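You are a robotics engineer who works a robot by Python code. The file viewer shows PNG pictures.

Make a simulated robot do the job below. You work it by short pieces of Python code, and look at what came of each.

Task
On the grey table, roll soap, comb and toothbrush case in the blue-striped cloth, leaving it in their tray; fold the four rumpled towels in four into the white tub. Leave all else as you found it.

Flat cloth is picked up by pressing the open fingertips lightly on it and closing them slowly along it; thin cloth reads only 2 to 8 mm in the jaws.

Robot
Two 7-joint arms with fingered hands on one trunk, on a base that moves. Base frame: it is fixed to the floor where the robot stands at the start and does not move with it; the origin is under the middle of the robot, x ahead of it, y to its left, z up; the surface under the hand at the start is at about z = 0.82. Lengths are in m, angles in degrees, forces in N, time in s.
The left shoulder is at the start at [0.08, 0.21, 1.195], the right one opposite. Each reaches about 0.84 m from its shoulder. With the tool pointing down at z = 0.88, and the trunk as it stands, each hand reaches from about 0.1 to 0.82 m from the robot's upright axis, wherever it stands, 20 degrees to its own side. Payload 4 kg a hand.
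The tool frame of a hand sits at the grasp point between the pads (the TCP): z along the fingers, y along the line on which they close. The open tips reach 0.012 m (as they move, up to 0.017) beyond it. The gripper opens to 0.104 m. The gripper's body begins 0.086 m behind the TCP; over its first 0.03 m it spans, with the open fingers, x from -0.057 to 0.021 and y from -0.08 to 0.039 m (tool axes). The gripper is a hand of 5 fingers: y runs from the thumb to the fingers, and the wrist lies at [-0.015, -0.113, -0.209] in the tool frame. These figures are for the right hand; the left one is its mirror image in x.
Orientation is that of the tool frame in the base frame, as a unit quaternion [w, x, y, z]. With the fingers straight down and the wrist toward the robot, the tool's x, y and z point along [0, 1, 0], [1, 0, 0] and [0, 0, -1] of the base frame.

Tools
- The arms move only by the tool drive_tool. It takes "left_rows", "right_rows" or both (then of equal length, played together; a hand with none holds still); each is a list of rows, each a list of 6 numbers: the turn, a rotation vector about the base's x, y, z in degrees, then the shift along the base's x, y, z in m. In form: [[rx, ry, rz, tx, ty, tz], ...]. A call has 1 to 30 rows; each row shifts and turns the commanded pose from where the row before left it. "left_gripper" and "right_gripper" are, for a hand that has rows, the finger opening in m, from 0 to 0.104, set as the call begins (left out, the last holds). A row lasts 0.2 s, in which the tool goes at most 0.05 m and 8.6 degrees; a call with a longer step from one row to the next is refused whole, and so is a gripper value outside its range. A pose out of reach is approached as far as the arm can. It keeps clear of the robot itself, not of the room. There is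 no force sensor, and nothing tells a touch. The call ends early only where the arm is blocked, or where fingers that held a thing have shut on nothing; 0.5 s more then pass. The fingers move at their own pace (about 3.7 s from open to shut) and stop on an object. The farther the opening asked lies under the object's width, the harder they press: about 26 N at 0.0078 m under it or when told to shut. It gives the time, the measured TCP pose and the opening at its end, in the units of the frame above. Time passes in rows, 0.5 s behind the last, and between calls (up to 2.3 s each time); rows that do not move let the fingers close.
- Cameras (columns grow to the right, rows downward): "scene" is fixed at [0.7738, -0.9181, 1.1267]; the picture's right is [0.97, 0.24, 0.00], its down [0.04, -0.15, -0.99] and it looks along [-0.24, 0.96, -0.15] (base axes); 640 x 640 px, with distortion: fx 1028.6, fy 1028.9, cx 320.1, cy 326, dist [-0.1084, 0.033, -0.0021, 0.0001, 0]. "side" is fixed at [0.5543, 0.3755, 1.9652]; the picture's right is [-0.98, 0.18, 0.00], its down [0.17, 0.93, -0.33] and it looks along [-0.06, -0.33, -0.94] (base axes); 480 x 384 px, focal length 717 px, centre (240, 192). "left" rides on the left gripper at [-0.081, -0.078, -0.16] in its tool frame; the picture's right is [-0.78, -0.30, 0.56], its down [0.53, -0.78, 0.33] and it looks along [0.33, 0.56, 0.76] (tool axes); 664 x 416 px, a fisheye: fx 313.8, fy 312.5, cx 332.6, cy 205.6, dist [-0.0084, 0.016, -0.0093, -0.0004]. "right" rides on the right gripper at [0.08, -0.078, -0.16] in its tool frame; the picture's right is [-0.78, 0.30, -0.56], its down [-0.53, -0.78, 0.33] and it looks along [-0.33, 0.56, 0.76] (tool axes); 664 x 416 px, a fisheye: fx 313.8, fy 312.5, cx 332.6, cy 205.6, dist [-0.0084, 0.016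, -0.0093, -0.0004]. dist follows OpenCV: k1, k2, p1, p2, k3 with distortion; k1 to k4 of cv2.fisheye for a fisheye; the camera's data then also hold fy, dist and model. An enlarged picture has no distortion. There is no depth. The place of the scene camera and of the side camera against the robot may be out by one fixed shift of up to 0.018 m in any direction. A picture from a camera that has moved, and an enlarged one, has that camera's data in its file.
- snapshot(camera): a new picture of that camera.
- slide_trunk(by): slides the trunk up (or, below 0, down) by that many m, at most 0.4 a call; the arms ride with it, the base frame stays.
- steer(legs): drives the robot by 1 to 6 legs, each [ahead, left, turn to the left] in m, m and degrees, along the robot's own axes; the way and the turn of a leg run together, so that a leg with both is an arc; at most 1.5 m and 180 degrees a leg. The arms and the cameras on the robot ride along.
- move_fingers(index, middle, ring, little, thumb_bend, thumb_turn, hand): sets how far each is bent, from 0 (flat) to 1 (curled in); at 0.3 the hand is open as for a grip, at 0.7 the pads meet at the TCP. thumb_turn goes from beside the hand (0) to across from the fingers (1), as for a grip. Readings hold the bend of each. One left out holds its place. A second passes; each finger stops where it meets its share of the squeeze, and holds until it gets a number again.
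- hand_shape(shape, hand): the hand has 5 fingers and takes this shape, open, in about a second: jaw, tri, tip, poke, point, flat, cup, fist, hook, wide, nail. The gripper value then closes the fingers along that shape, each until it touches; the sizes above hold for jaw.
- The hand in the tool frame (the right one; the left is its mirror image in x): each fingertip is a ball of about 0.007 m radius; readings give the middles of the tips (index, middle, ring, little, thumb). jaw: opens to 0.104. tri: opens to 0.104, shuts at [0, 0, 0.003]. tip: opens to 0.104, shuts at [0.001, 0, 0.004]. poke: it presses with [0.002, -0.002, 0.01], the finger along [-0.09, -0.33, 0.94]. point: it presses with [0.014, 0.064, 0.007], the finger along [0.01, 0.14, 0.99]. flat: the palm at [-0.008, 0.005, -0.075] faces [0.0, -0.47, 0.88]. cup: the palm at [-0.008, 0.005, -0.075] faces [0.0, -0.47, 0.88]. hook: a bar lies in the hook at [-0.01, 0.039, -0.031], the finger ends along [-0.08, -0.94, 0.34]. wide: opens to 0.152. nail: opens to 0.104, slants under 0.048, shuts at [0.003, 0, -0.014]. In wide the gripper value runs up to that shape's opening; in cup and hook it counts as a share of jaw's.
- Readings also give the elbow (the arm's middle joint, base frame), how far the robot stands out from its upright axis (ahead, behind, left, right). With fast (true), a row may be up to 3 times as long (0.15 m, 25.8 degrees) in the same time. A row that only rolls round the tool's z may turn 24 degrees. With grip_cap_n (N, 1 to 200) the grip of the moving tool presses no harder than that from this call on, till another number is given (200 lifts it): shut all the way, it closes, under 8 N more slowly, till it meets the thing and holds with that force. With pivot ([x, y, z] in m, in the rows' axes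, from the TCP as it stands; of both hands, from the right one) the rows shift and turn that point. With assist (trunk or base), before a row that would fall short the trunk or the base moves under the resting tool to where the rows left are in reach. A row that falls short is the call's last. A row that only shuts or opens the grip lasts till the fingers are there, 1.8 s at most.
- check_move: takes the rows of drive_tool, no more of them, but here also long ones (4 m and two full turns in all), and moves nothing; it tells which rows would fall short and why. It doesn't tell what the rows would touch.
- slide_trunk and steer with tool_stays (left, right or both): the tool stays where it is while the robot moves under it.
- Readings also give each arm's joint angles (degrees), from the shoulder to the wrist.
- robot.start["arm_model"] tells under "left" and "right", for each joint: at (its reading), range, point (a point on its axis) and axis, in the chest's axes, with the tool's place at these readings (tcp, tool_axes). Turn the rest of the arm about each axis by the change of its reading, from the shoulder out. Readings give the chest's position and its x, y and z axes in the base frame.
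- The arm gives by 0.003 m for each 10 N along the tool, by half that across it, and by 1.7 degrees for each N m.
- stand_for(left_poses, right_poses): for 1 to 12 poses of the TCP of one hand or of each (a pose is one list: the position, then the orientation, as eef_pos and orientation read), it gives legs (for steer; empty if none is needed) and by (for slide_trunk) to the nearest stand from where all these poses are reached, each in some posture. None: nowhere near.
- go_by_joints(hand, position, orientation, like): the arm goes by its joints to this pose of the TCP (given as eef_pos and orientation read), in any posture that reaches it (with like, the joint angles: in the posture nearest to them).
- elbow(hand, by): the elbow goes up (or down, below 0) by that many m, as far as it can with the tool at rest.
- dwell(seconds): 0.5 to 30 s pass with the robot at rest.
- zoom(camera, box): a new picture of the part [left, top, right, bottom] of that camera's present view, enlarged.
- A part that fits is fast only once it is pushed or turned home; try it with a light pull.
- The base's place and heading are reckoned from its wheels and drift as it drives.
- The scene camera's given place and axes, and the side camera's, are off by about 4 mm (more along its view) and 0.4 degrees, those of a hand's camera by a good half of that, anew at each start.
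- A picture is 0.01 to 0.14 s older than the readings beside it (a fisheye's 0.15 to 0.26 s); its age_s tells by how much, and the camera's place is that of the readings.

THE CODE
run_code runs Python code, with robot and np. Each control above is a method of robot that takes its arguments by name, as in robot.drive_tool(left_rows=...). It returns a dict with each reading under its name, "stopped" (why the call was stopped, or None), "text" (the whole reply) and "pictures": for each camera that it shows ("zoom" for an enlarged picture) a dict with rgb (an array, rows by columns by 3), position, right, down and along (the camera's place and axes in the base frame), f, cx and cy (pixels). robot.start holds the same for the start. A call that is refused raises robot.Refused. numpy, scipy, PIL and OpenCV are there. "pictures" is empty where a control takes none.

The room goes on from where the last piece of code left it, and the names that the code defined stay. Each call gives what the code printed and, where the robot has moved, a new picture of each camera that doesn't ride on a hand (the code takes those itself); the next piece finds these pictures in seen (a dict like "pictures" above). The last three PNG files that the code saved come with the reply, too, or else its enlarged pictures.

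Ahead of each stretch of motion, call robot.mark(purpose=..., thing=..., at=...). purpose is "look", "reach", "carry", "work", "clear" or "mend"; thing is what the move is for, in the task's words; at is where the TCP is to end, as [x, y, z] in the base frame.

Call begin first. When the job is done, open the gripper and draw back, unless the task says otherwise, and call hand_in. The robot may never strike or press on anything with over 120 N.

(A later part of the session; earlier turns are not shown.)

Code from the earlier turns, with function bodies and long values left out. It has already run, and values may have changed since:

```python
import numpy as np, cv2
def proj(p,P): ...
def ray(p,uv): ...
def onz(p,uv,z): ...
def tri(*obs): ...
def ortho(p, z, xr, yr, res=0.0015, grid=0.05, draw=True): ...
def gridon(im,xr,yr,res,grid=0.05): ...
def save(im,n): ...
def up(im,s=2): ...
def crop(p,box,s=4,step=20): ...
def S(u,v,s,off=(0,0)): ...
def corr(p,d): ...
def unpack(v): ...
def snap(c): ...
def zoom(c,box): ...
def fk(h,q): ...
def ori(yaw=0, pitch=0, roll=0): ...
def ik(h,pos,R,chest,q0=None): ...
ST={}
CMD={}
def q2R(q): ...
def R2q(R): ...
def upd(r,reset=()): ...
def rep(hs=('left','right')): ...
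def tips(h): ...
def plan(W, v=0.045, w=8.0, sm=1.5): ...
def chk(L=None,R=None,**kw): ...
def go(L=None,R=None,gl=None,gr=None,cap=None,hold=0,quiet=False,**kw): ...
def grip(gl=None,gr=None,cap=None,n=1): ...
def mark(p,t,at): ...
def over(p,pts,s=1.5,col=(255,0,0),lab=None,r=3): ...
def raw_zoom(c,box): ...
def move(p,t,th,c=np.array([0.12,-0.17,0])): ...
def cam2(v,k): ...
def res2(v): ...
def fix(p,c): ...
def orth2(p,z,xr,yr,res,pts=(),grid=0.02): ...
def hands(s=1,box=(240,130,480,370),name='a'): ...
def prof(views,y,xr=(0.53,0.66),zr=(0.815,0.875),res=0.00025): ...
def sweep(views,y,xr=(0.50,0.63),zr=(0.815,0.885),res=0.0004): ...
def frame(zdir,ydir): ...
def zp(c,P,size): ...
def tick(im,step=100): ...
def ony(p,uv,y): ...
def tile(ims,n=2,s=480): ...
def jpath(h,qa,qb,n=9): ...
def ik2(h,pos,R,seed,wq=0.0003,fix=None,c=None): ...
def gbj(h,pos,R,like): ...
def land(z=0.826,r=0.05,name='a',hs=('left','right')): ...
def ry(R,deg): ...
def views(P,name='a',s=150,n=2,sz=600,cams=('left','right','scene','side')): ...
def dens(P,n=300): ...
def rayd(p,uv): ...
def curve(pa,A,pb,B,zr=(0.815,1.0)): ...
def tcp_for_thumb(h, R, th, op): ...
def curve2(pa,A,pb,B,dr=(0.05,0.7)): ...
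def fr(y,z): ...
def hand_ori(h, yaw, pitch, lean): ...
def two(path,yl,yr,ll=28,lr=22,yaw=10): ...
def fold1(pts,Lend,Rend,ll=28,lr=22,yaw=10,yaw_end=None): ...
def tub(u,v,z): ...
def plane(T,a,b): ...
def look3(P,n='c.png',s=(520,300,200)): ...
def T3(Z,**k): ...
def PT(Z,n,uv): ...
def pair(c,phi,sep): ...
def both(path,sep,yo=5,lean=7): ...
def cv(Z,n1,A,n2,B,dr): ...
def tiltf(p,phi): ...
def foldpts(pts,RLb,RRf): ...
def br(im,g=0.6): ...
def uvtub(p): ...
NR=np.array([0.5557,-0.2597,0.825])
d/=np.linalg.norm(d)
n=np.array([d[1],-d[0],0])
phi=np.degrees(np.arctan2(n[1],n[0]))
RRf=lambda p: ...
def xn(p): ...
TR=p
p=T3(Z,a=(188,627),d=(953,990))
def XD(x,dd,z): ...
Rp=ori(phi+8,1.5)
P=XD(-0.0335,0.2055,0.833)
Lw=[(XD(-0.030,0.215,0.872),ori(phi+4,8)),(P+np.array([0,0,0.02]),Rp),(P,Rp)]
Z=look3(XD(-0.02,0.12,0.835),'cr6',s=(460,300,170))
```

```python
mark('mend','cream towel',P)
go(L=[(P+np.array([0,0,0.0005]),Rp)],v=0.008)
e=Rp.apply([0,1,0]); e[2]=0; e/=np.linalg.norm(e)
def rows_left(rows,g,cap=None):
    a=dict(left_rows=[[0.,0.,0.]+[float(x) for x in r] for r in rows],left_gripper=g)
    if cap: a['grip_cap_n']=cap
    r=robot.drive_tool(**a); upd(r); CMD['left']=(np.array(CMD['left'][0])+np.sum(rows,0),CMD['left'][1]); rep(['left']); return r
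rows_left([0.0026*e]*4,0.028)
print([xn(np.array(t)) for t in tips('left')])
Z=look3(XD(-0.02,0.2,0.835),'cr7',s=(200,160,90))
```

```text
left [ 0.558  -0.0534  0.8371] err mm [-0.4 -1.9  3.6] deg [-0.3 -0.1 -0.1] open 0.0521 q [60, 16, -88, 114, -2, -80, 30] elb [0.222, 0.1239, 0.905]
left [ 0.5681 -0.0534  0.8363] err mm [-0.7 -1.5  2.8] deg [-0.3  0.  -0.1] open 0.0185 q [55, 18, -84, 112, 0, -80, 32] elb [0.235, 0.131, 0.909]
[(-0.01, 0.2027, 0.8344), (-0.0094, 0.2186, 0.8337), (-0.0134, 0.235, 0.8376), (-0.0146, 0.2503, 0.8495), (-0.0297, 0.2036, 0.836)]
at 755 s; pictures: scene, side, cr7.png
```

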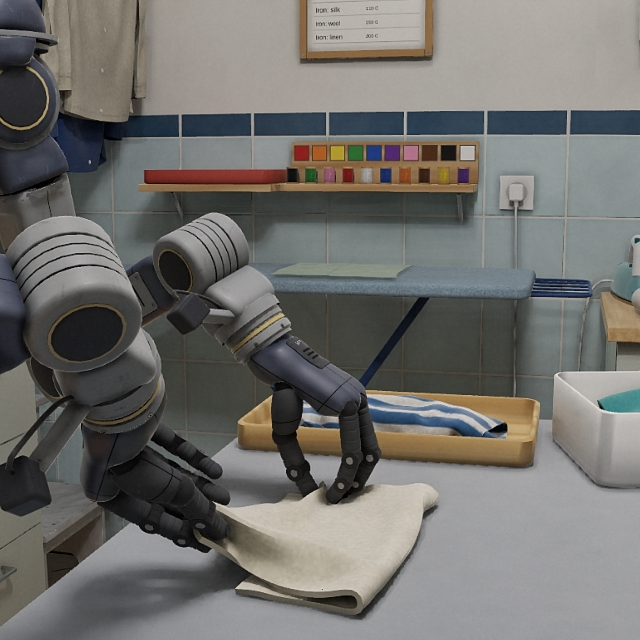

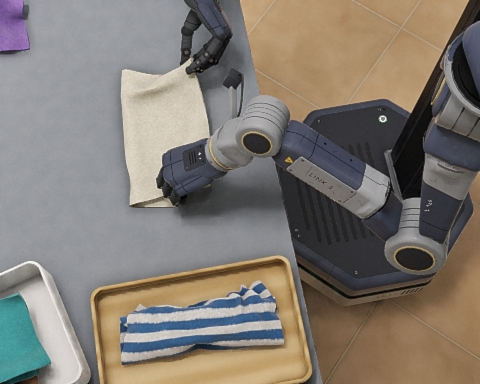

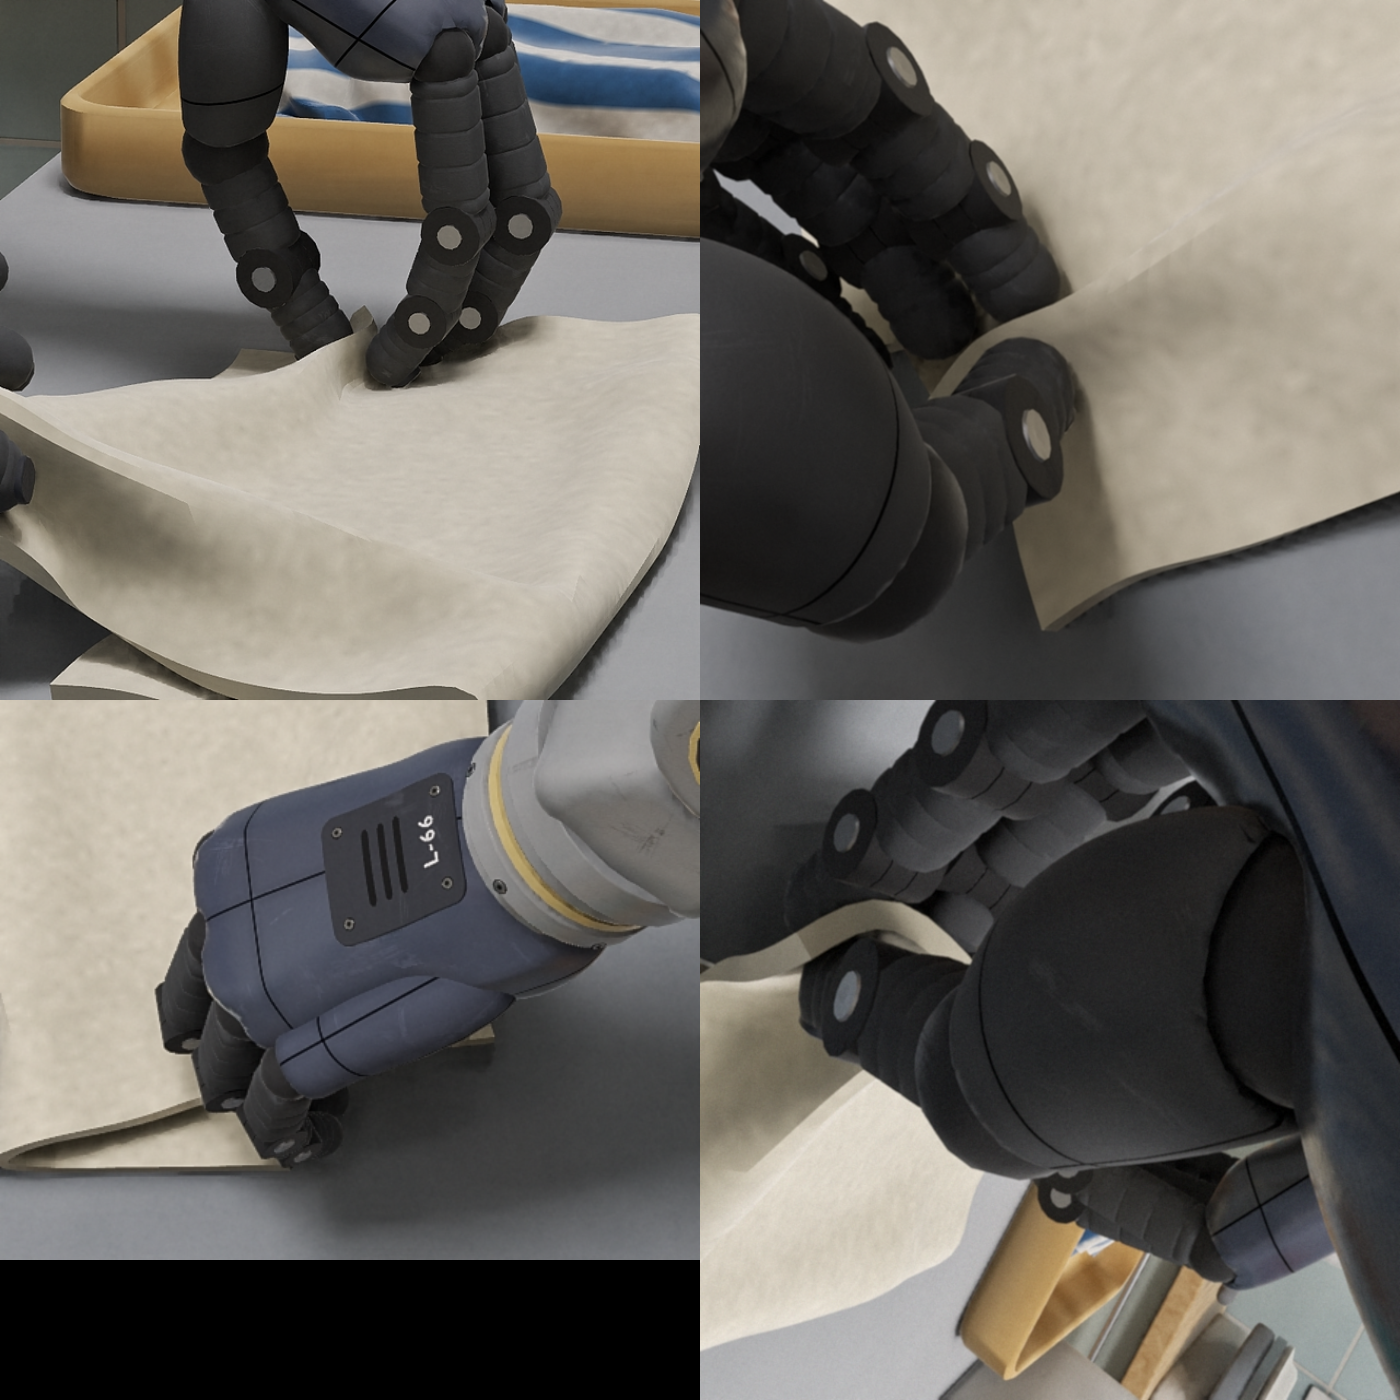

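```python
mark('mend','cream towel',P)
rows_left([np.array([0,0,-0.001]),np.array([0,0,-0.001]),np.zeros(3)],0.0,cap=20)
print([xn(np.array(t)) for t in tips('left')])
Z=look3(XD(-0.02,0.2,0.835),'cr8',s=(200,160,90))
```

```text
left [ 0.5686 -0.0525  0.8359] err mm [-0.2 -0.6  4.4] deg [-0.3 -0.1  0. ] open 0.0087 q [56, 18, -84, 112, -1, -80, 32] elb [0.234, 0.13, 0.908]
[(-0.0113, 0.2012, 0.8331), (-0.0162, 0.2186, 0.8343), (-0.0195, 0.2351, 0.8363), (-0.0198, 0.2503, 0.8475), (-0.0261, 0.2039, 0.8369)]
at 756 s; pictures: scene, side, cr8.png
```

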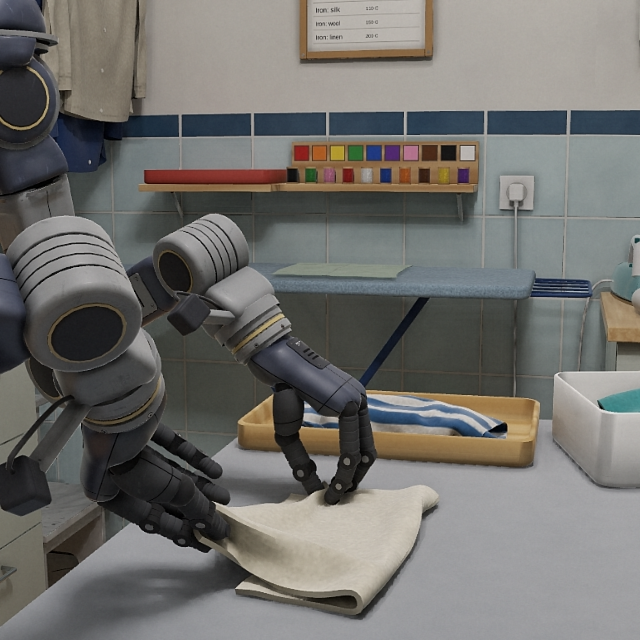

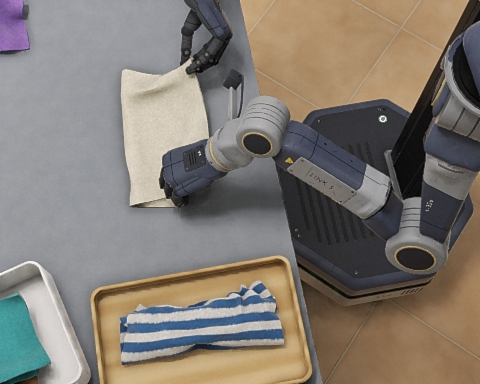

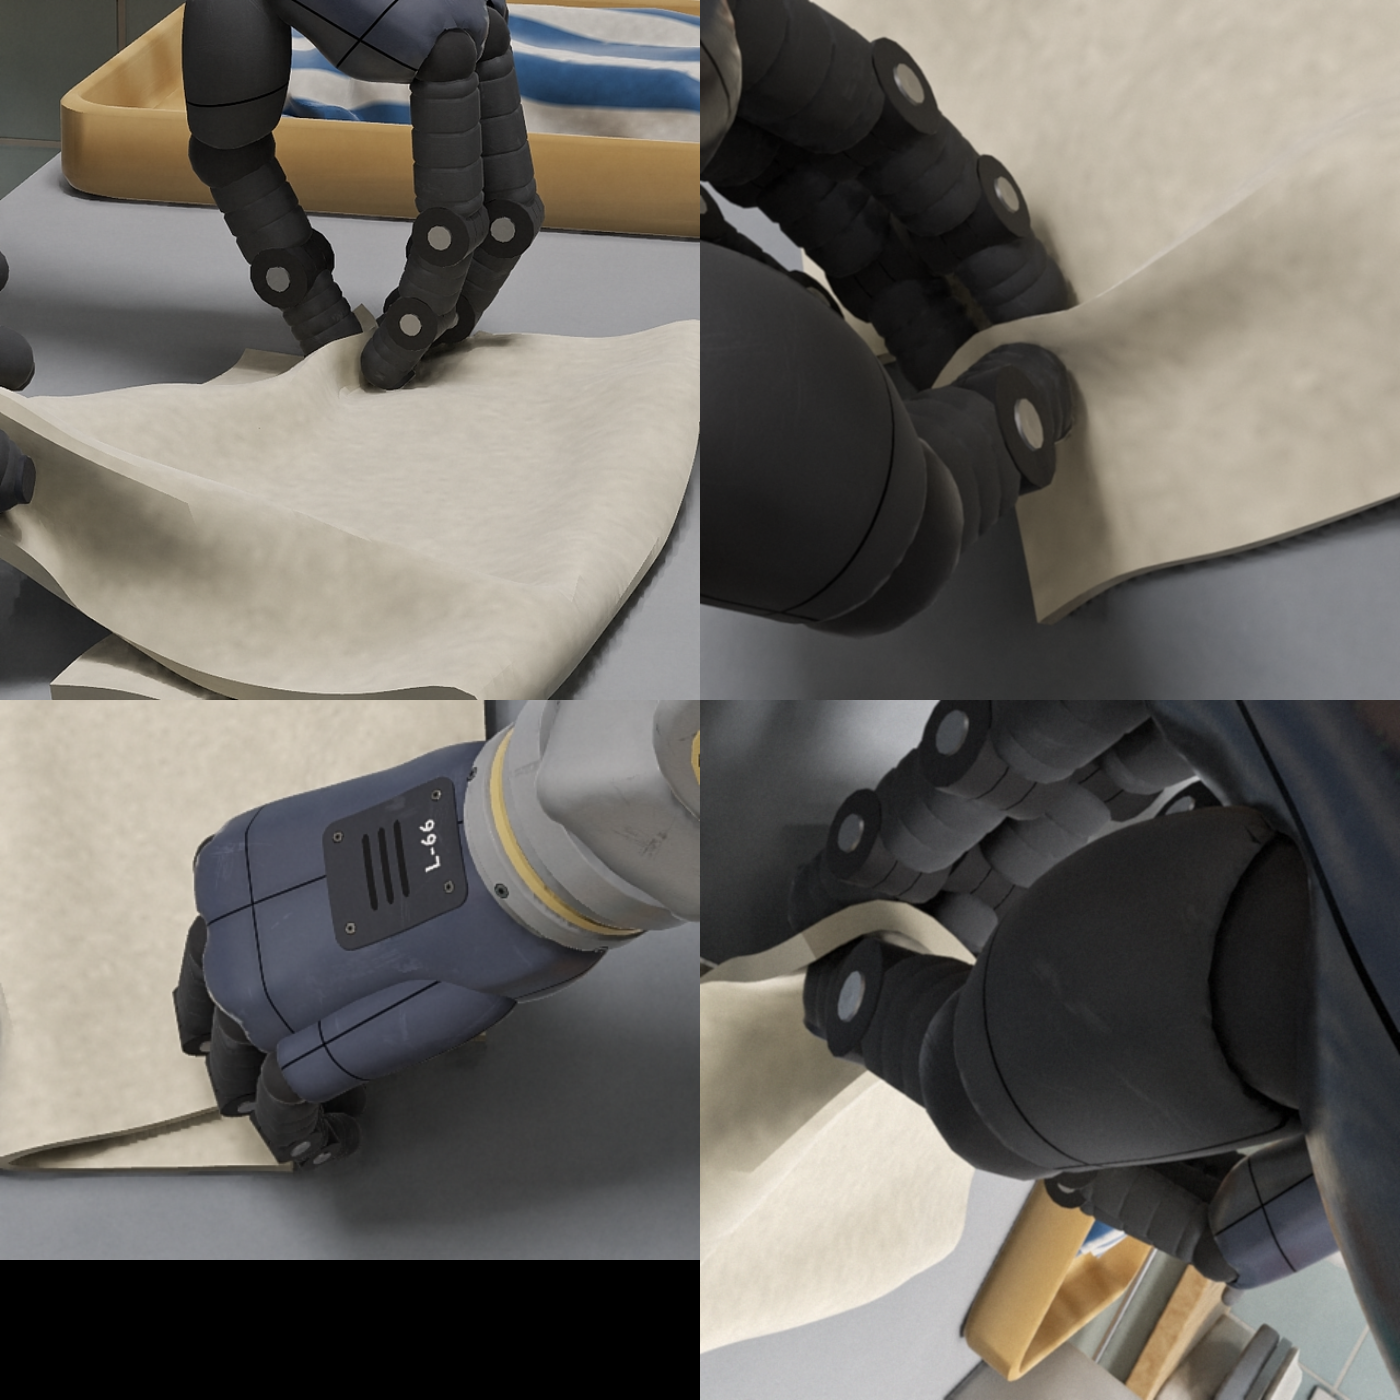

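```python
Rr=CMD['right'][1]
Lw=[(XD(-0.019,0.207,0.848),Rp),(XD(0.004,0.214,0.875),ori(phi+6,4))]
Rw=[(XD(-0.020,0.004,0.878),Rr),(XD(-0.006,0.008,0.900),RRf(22))]
mark('mend','cream towel',Lw[-1][0])
go(L=Lw,R=Rw,v=0.008,w=3)
Z=look3(XD(0.03,0.12,0.85),'cr9',s=(460,300,170))
```

```text
left [ 0.5963 -0.0508  0.8765] err mm [-0.5 -1.2  1.5] deg [-0.2  0.3 -0.2] open 0.0053 q [45, 28, -73, 112, 7, -83, 33] elb [0.28, 0.152, 0.926]
right [ 0.551  -0.2507  0.8996] err mm [-0.2  0.1 -0.4] deg [-0.2  0.   0.1] open 0.0 q [55, 52, -80, 100, 91, -82, -134] elb [0.316, -0.581, 1.0069]
at 758 s; pictures: scene, side, cr9.png
```

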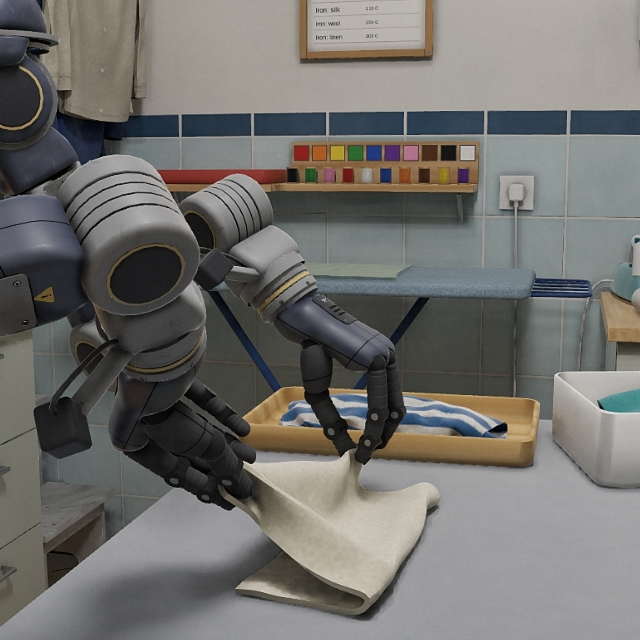

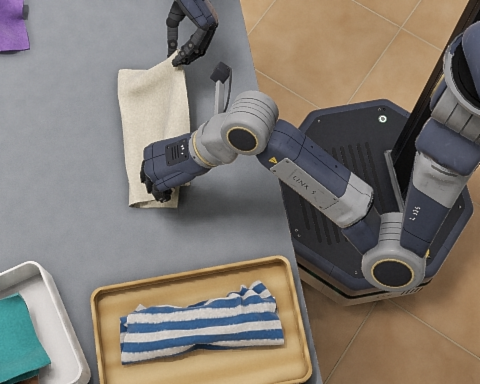

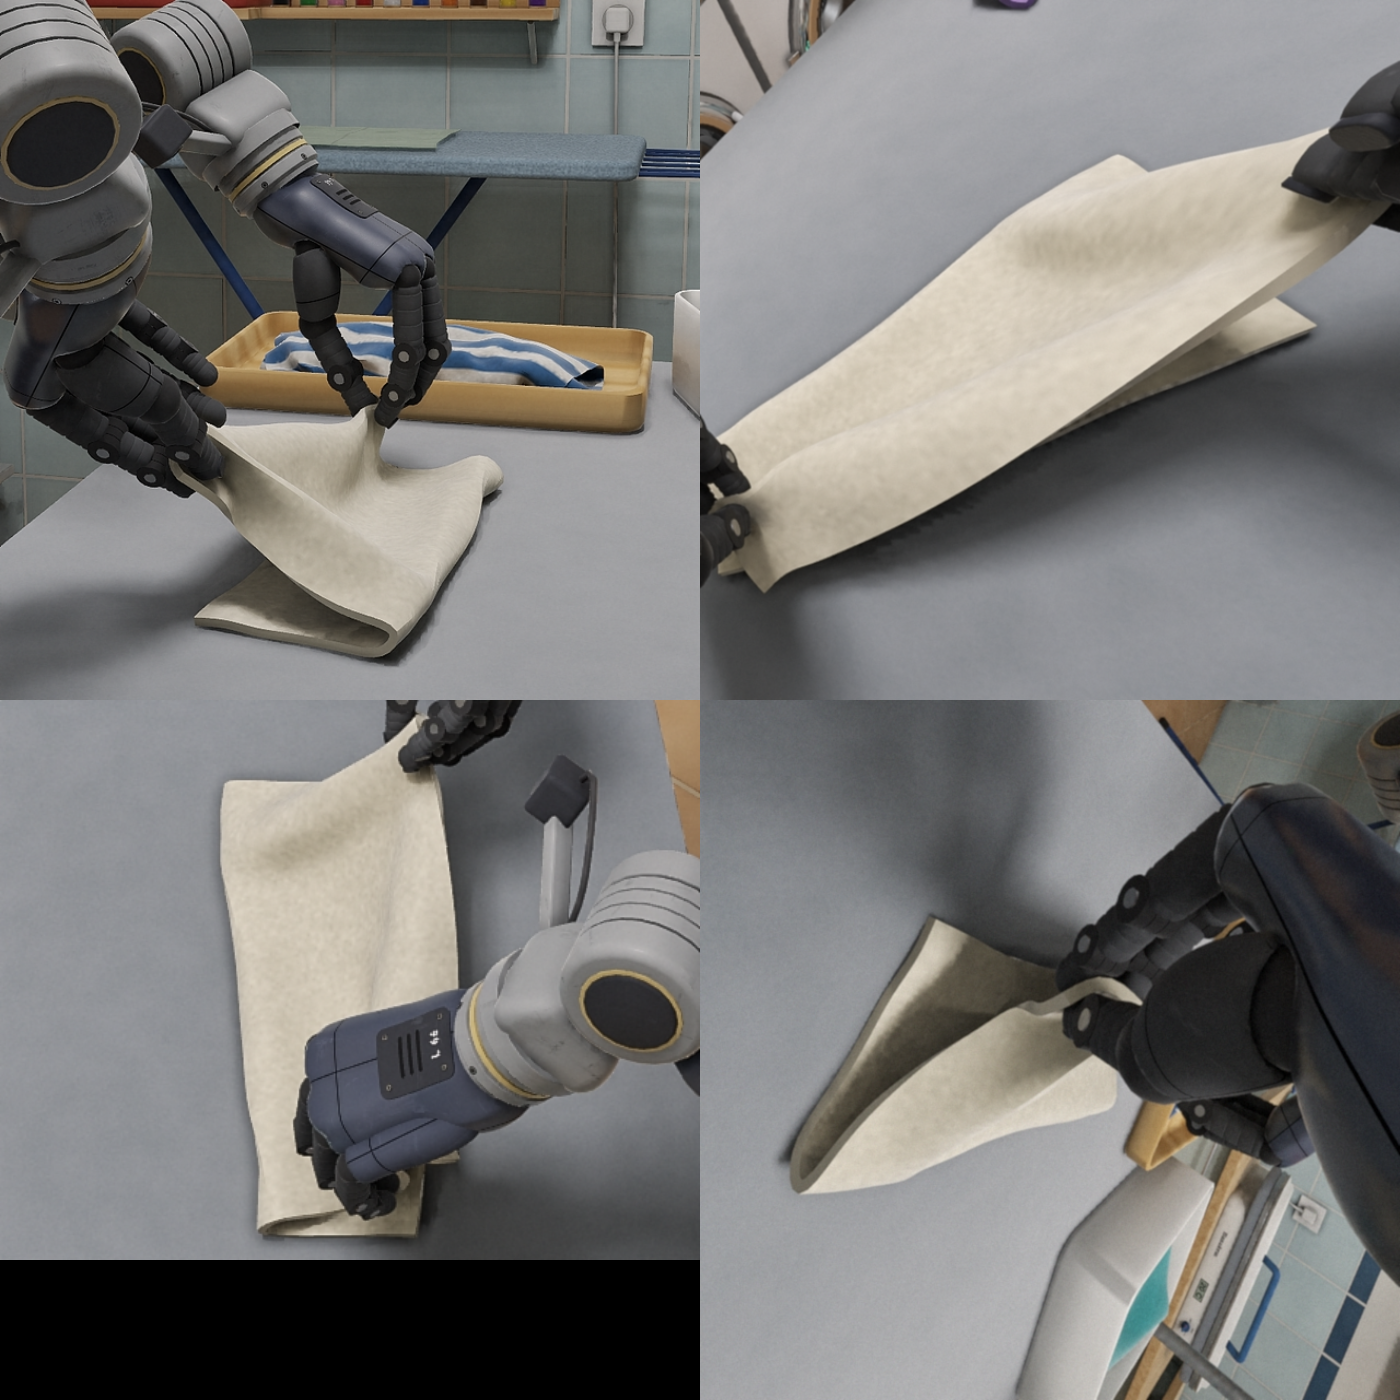

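```python
Lw=[(XD(0.045,0.223,0.892),ori(phi+3,4)),(XD(0.095,0.229,0.888),ori(phi,3))]
Rw=[(XD(0.025,0.013,0.914),RRf(18)),(XD(0.066,0.017,0.912),RRf(14))]
mark('mend','cream towel',Lw[-1][0])
go(L=Lw,R=Rw,v=0.012,w=3)
Z=look3(XD(0.06,0.12,0.85),'cr10',s=(460,300,170))
```

```text
left [ 0.6888 -0.0518  0.8894] err mm [-0.2 -1.1  1.4] deg [-0.4  0.3  0. ] open 0.0053 q [33, 44, -62, 92, 23, -75, 28] elb [0.36, 0.167, 0.973]
right [ 0.6236 -0.2533  0.9125] err mm [-0.   1.1  0.5] deg [-0.2 -0.1  0.3] open 0.0 q [41, 61, -72, 77, 100, -86, -139] elb [0.382, -0.56, 1.041]
at 761 s; pictures: scene, side, cr10.png
```

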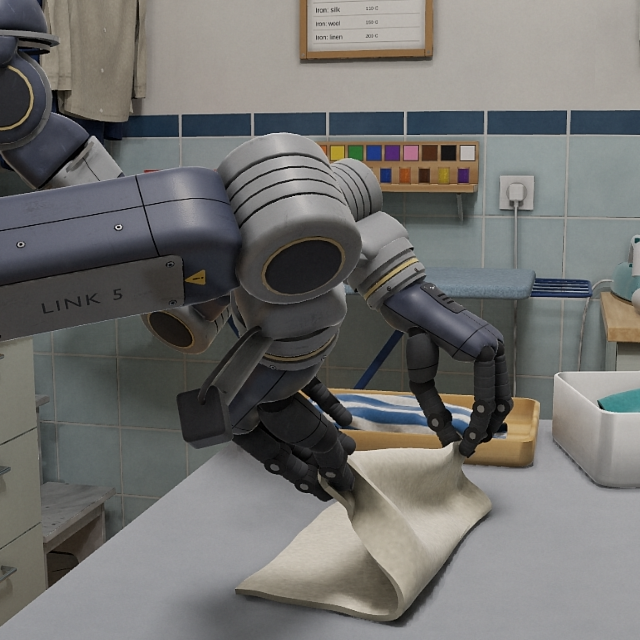

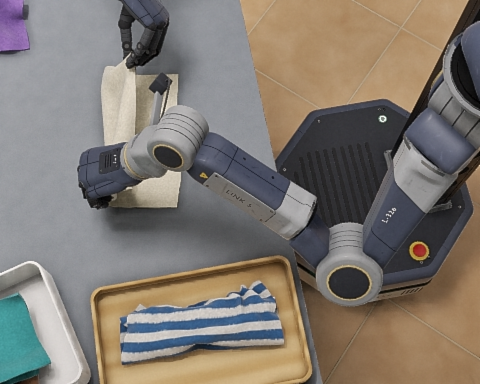

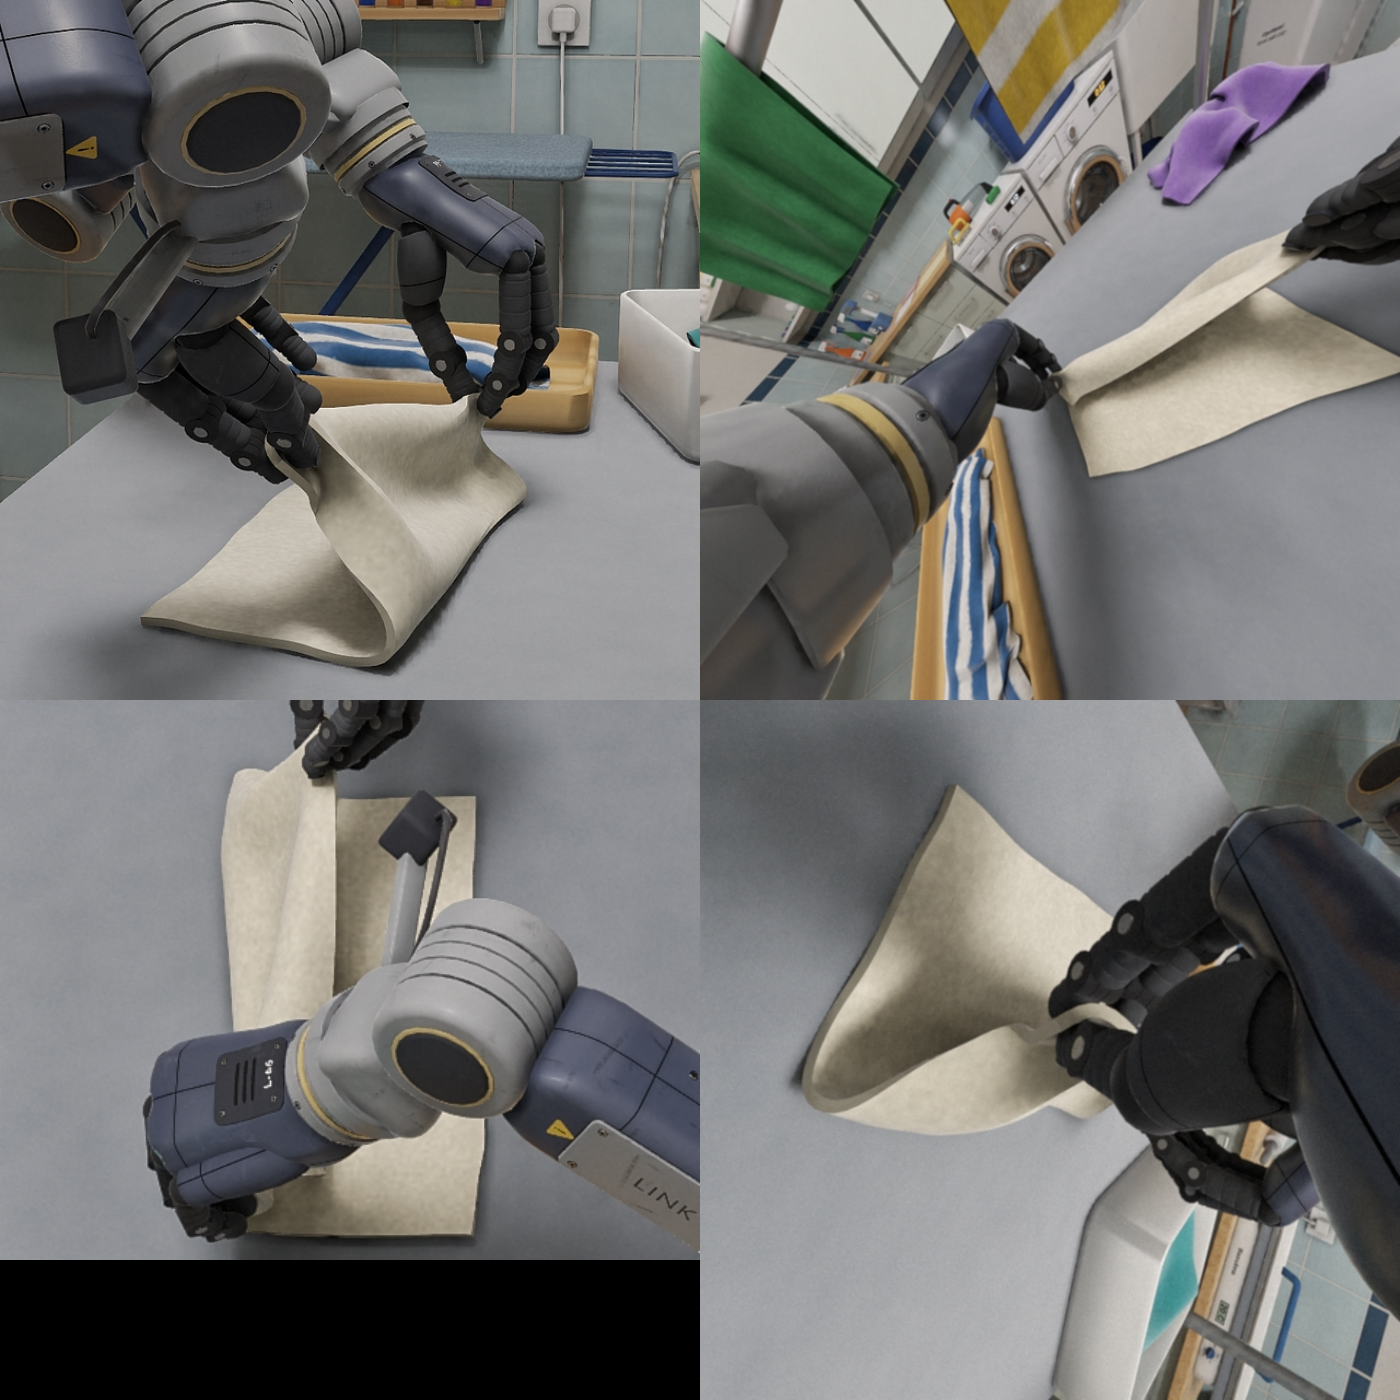

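```python
Z2=look3(XD(0.07,0.24,0.865),'cr11',s=(200,110,90))
p=T3(Z,b=(1078,404),c=(325,1173)); print('top corner L',xn(p))
print(xn(onz(*PT(Z,'c',(473,1234)),0.8245)), xn(onz(*PT(Z,'c',(476,797)),0.8245)))
```

```text
[ 0.6619 -0.0493  0.8516] [0.0003 0.0003]
top corner L (0.0681, 0.2257, 0.8516)
(-0.0038, 0.2493, 0.8245) (-0.0002, 0.0005, 0.8245)
at 761 s; pictures: cr11.png
```

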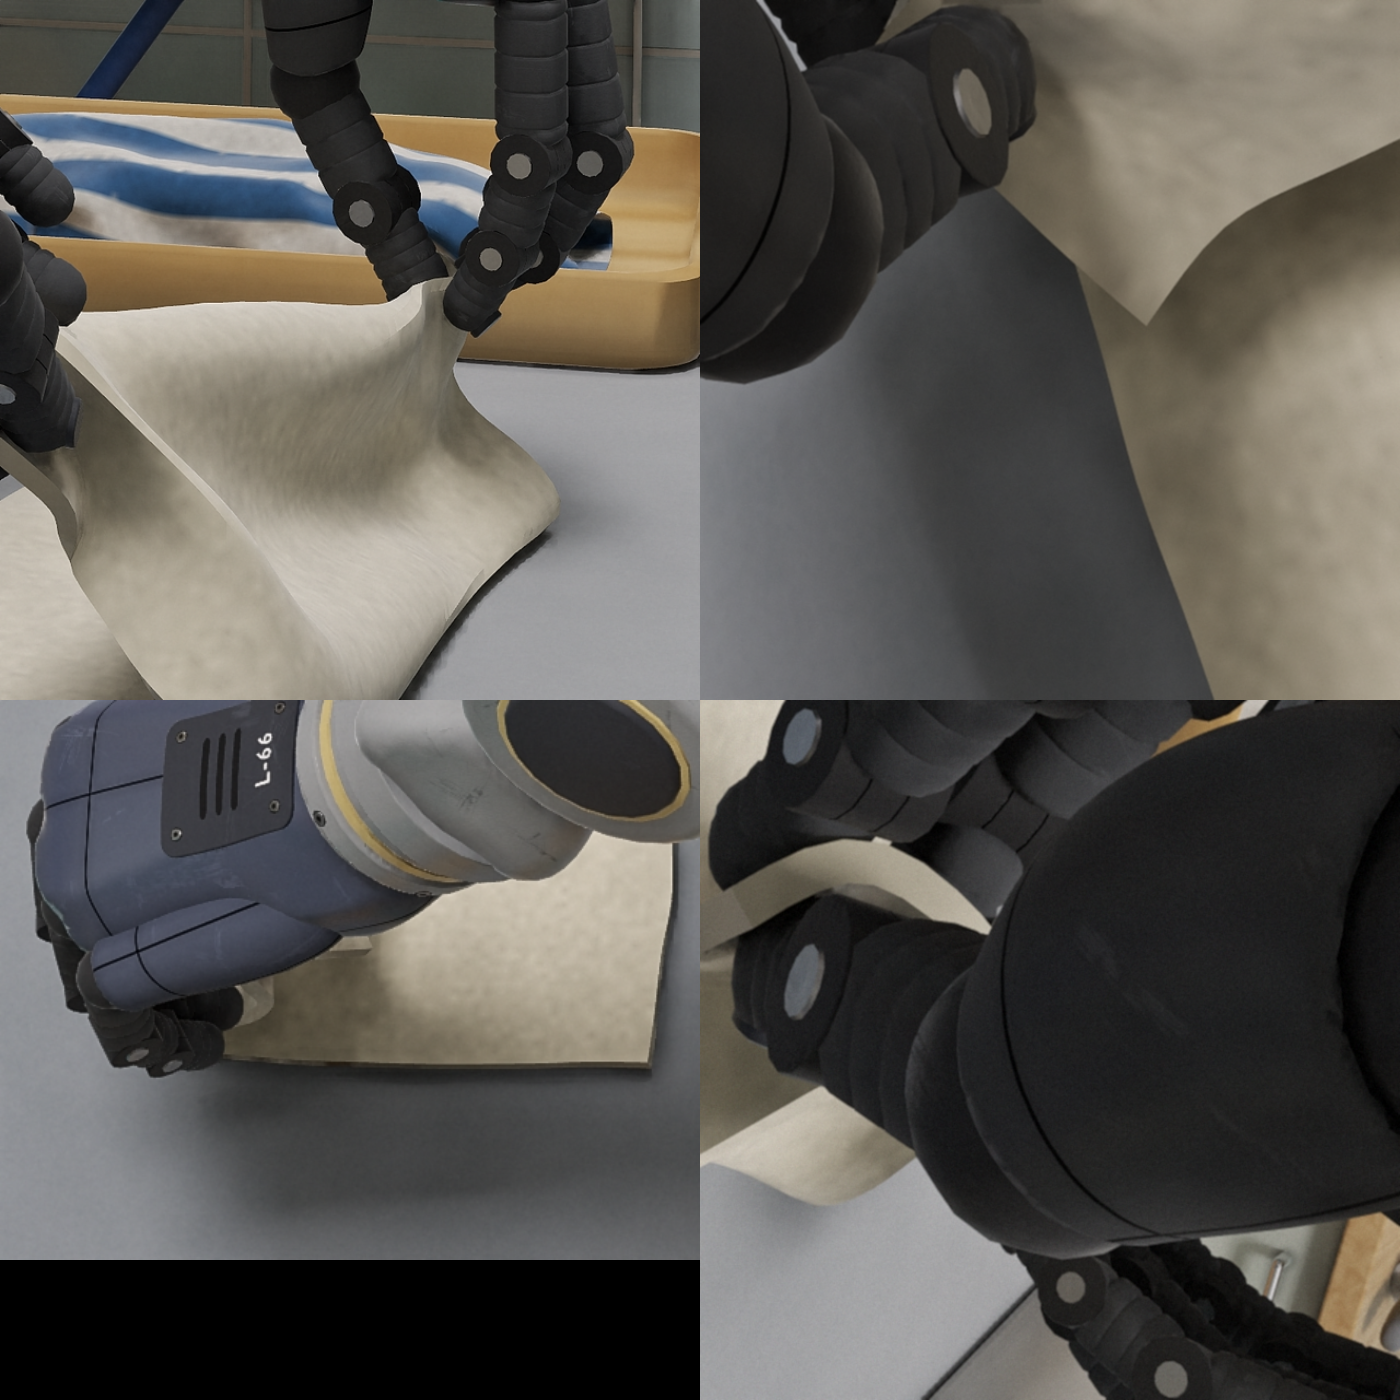

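```python
Lw=[(XD(0.066,0.230,0.877),ori(phi,-10)),(XD(0.045,0.231,0.862),ori(phi,-20)),(XD(0.048,0.231,0.846),ori(phi,-16))]
Rw=[(XD(0.040,0.017,0.892),RRf(18)),(XD(0.020,0.017,0.870),RRf(24)),(XD(0.016,0.017,0.853),RRf(26))]
chk(L=Lw,R=Rw,v=0.012,w=4)
```

```text
9 rows: every row is in reach
left fingertips at the last pose, as now bent (base frame): [[0.651, -0.051, 0.84], [0.652, -0.033, 0.843], [0.652, -0.015, 0.846], [0.66, -0.002, 0.857], [0.638, -0.043, 0.847]]
right fingertips at the last pose, as now bent (base frame): [[0.573, -0.249, 0.844], [0.575, -0.234, 0.857], [0.578, -0.224, 0.871], [0.573, -0.219, 0.889], [0.582, -0.247, 0.854]]
at 761 s; pictures: scene, side
```

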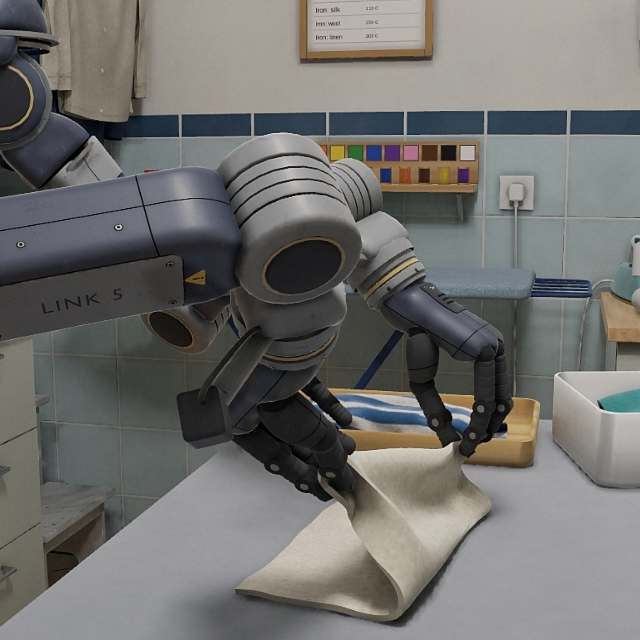

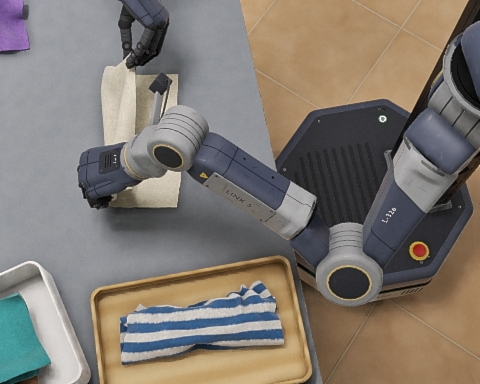

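```python
mark('mend','cream towel',Lw[-1][0])
go(L=Lw,R=Rw,v=0.010,w=4)
Z=look3(XD(0.05,0.125,0.84),'cr12',s=(460,300,170))
```

```text
left [ 0.6431 -0.0417  0.8487] err mm [ 0.1 -1.2  2.7] deg [-0.2  0.   0.1] open 0.0034 q [30, 47, -62, 85, 33, -88, 26] elb [0.374, 0.163, 0.982]
right [ 0.5742 -0.2453  0.8529] err mm [-0.2  0.4 -0.1] deg [ 0.   0.2 -0.1] open 0.0 q [54, 48, -83, 92, 86, -76, -142] elb [0.315, -0.568, 0.994]
at 764 s; pictures: scene, side, cr12.png
```

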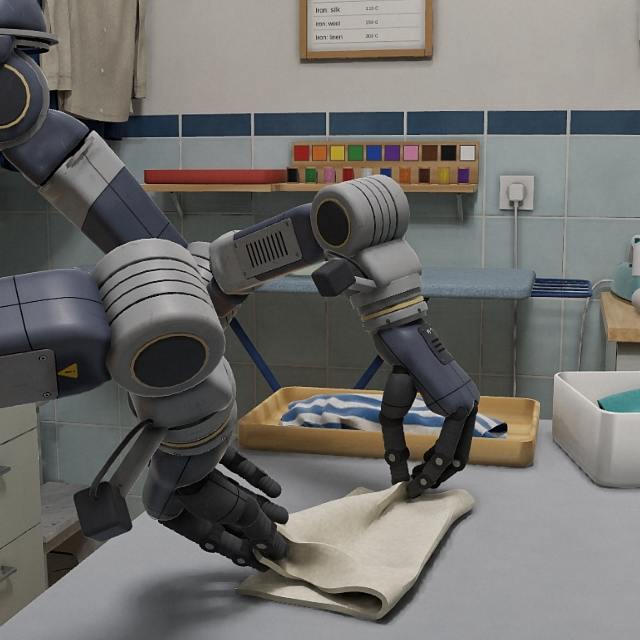

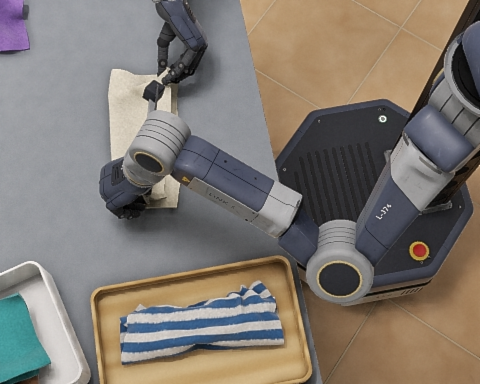

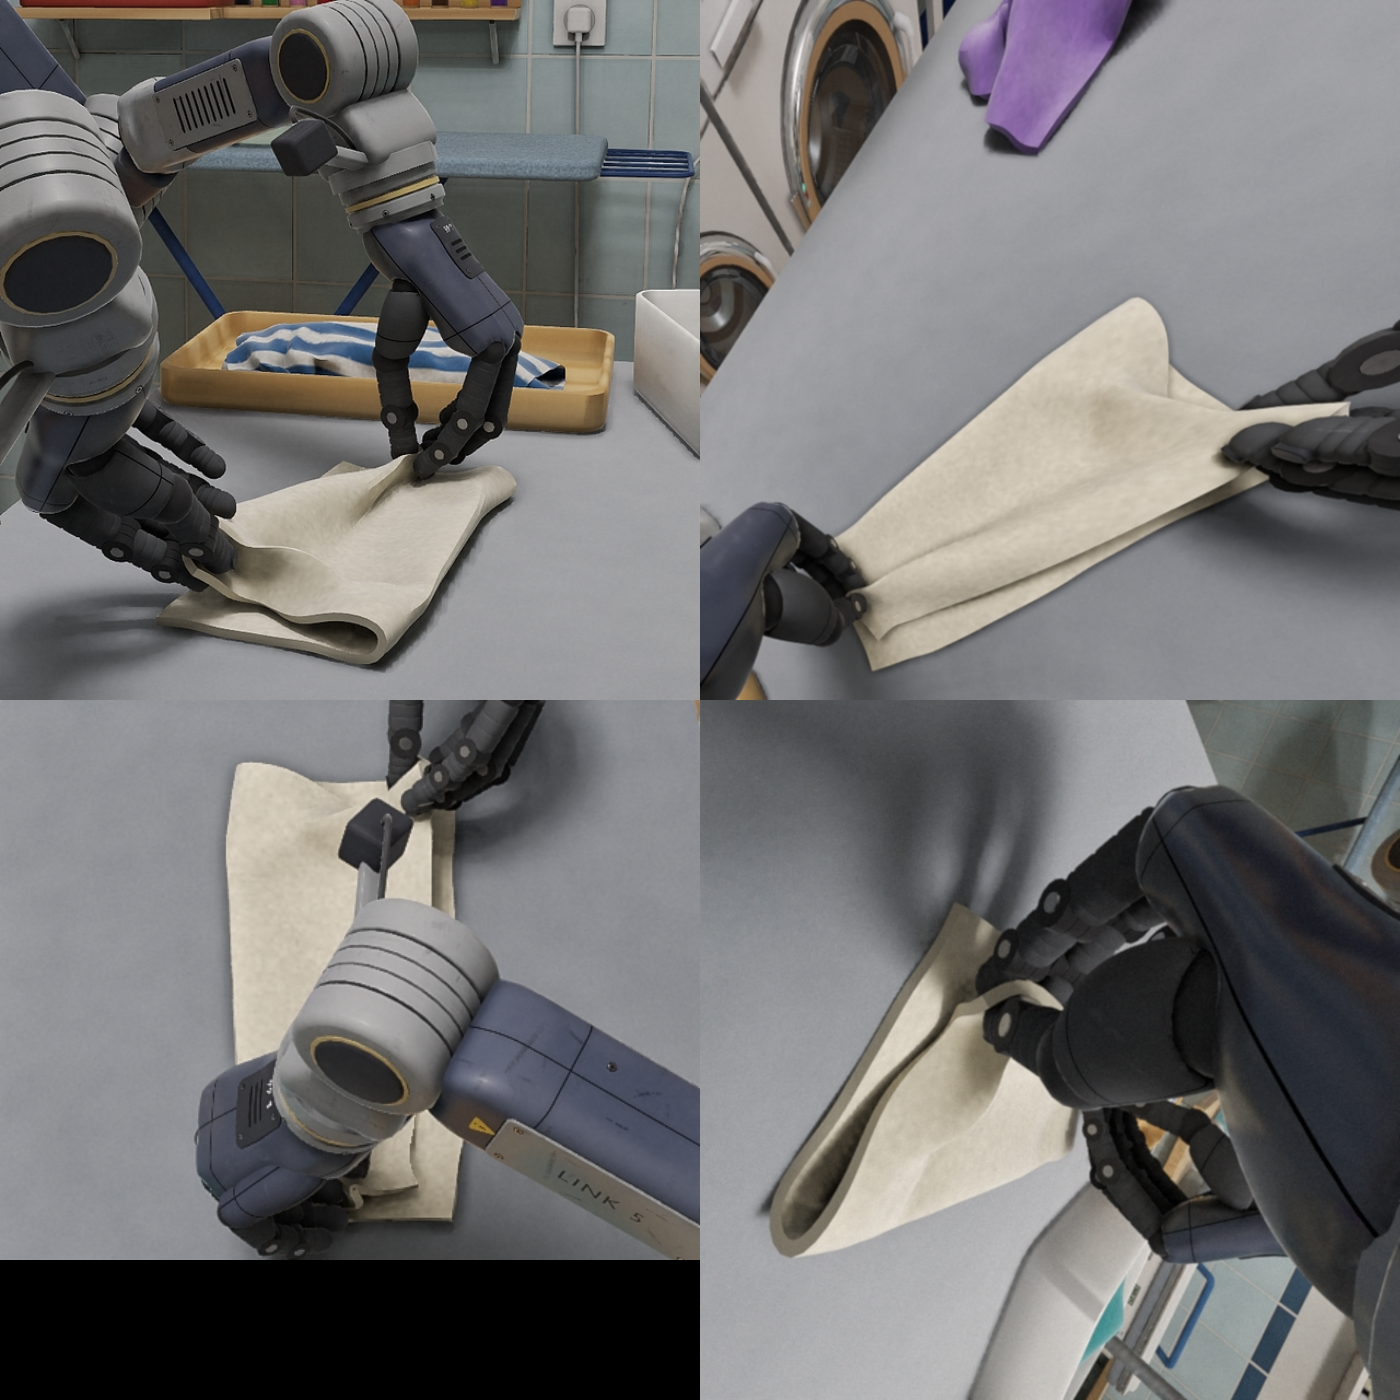

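```python
print(ST['right_bend'],ST['left_bend'])
mark('clear','cream towel',CMD['right'][0])
r=robot.move_fingers(ring=0.35,little=0.35,hand='right'); upd(r); print(ST['right_bend'])
print([xn(np.array(t)) for t in tips('right')])
Z=look3(XD(0.02,0.02,0.85),'cr13',s=(220,110,90))
```

```text
[0.7, 0.71, 0.71, 0.72, 0.7, 1.0] [0.67, 0.7, 0.71, 0.71, 0.7, 1.0]
[0.7, 0.71, 0.64, 0.49, 0.7, 1.0]
[(0.016, 0.0139, 0.8435), (0.0152, 0.029, 0.8567), (0.0048, 0.0428, 0.8642), (-0.0168, 0.0559, 0.8793), (0.0241, 0.0168, 0.8542)]
at 765 s; pictures: scene, side, cr13.png
```

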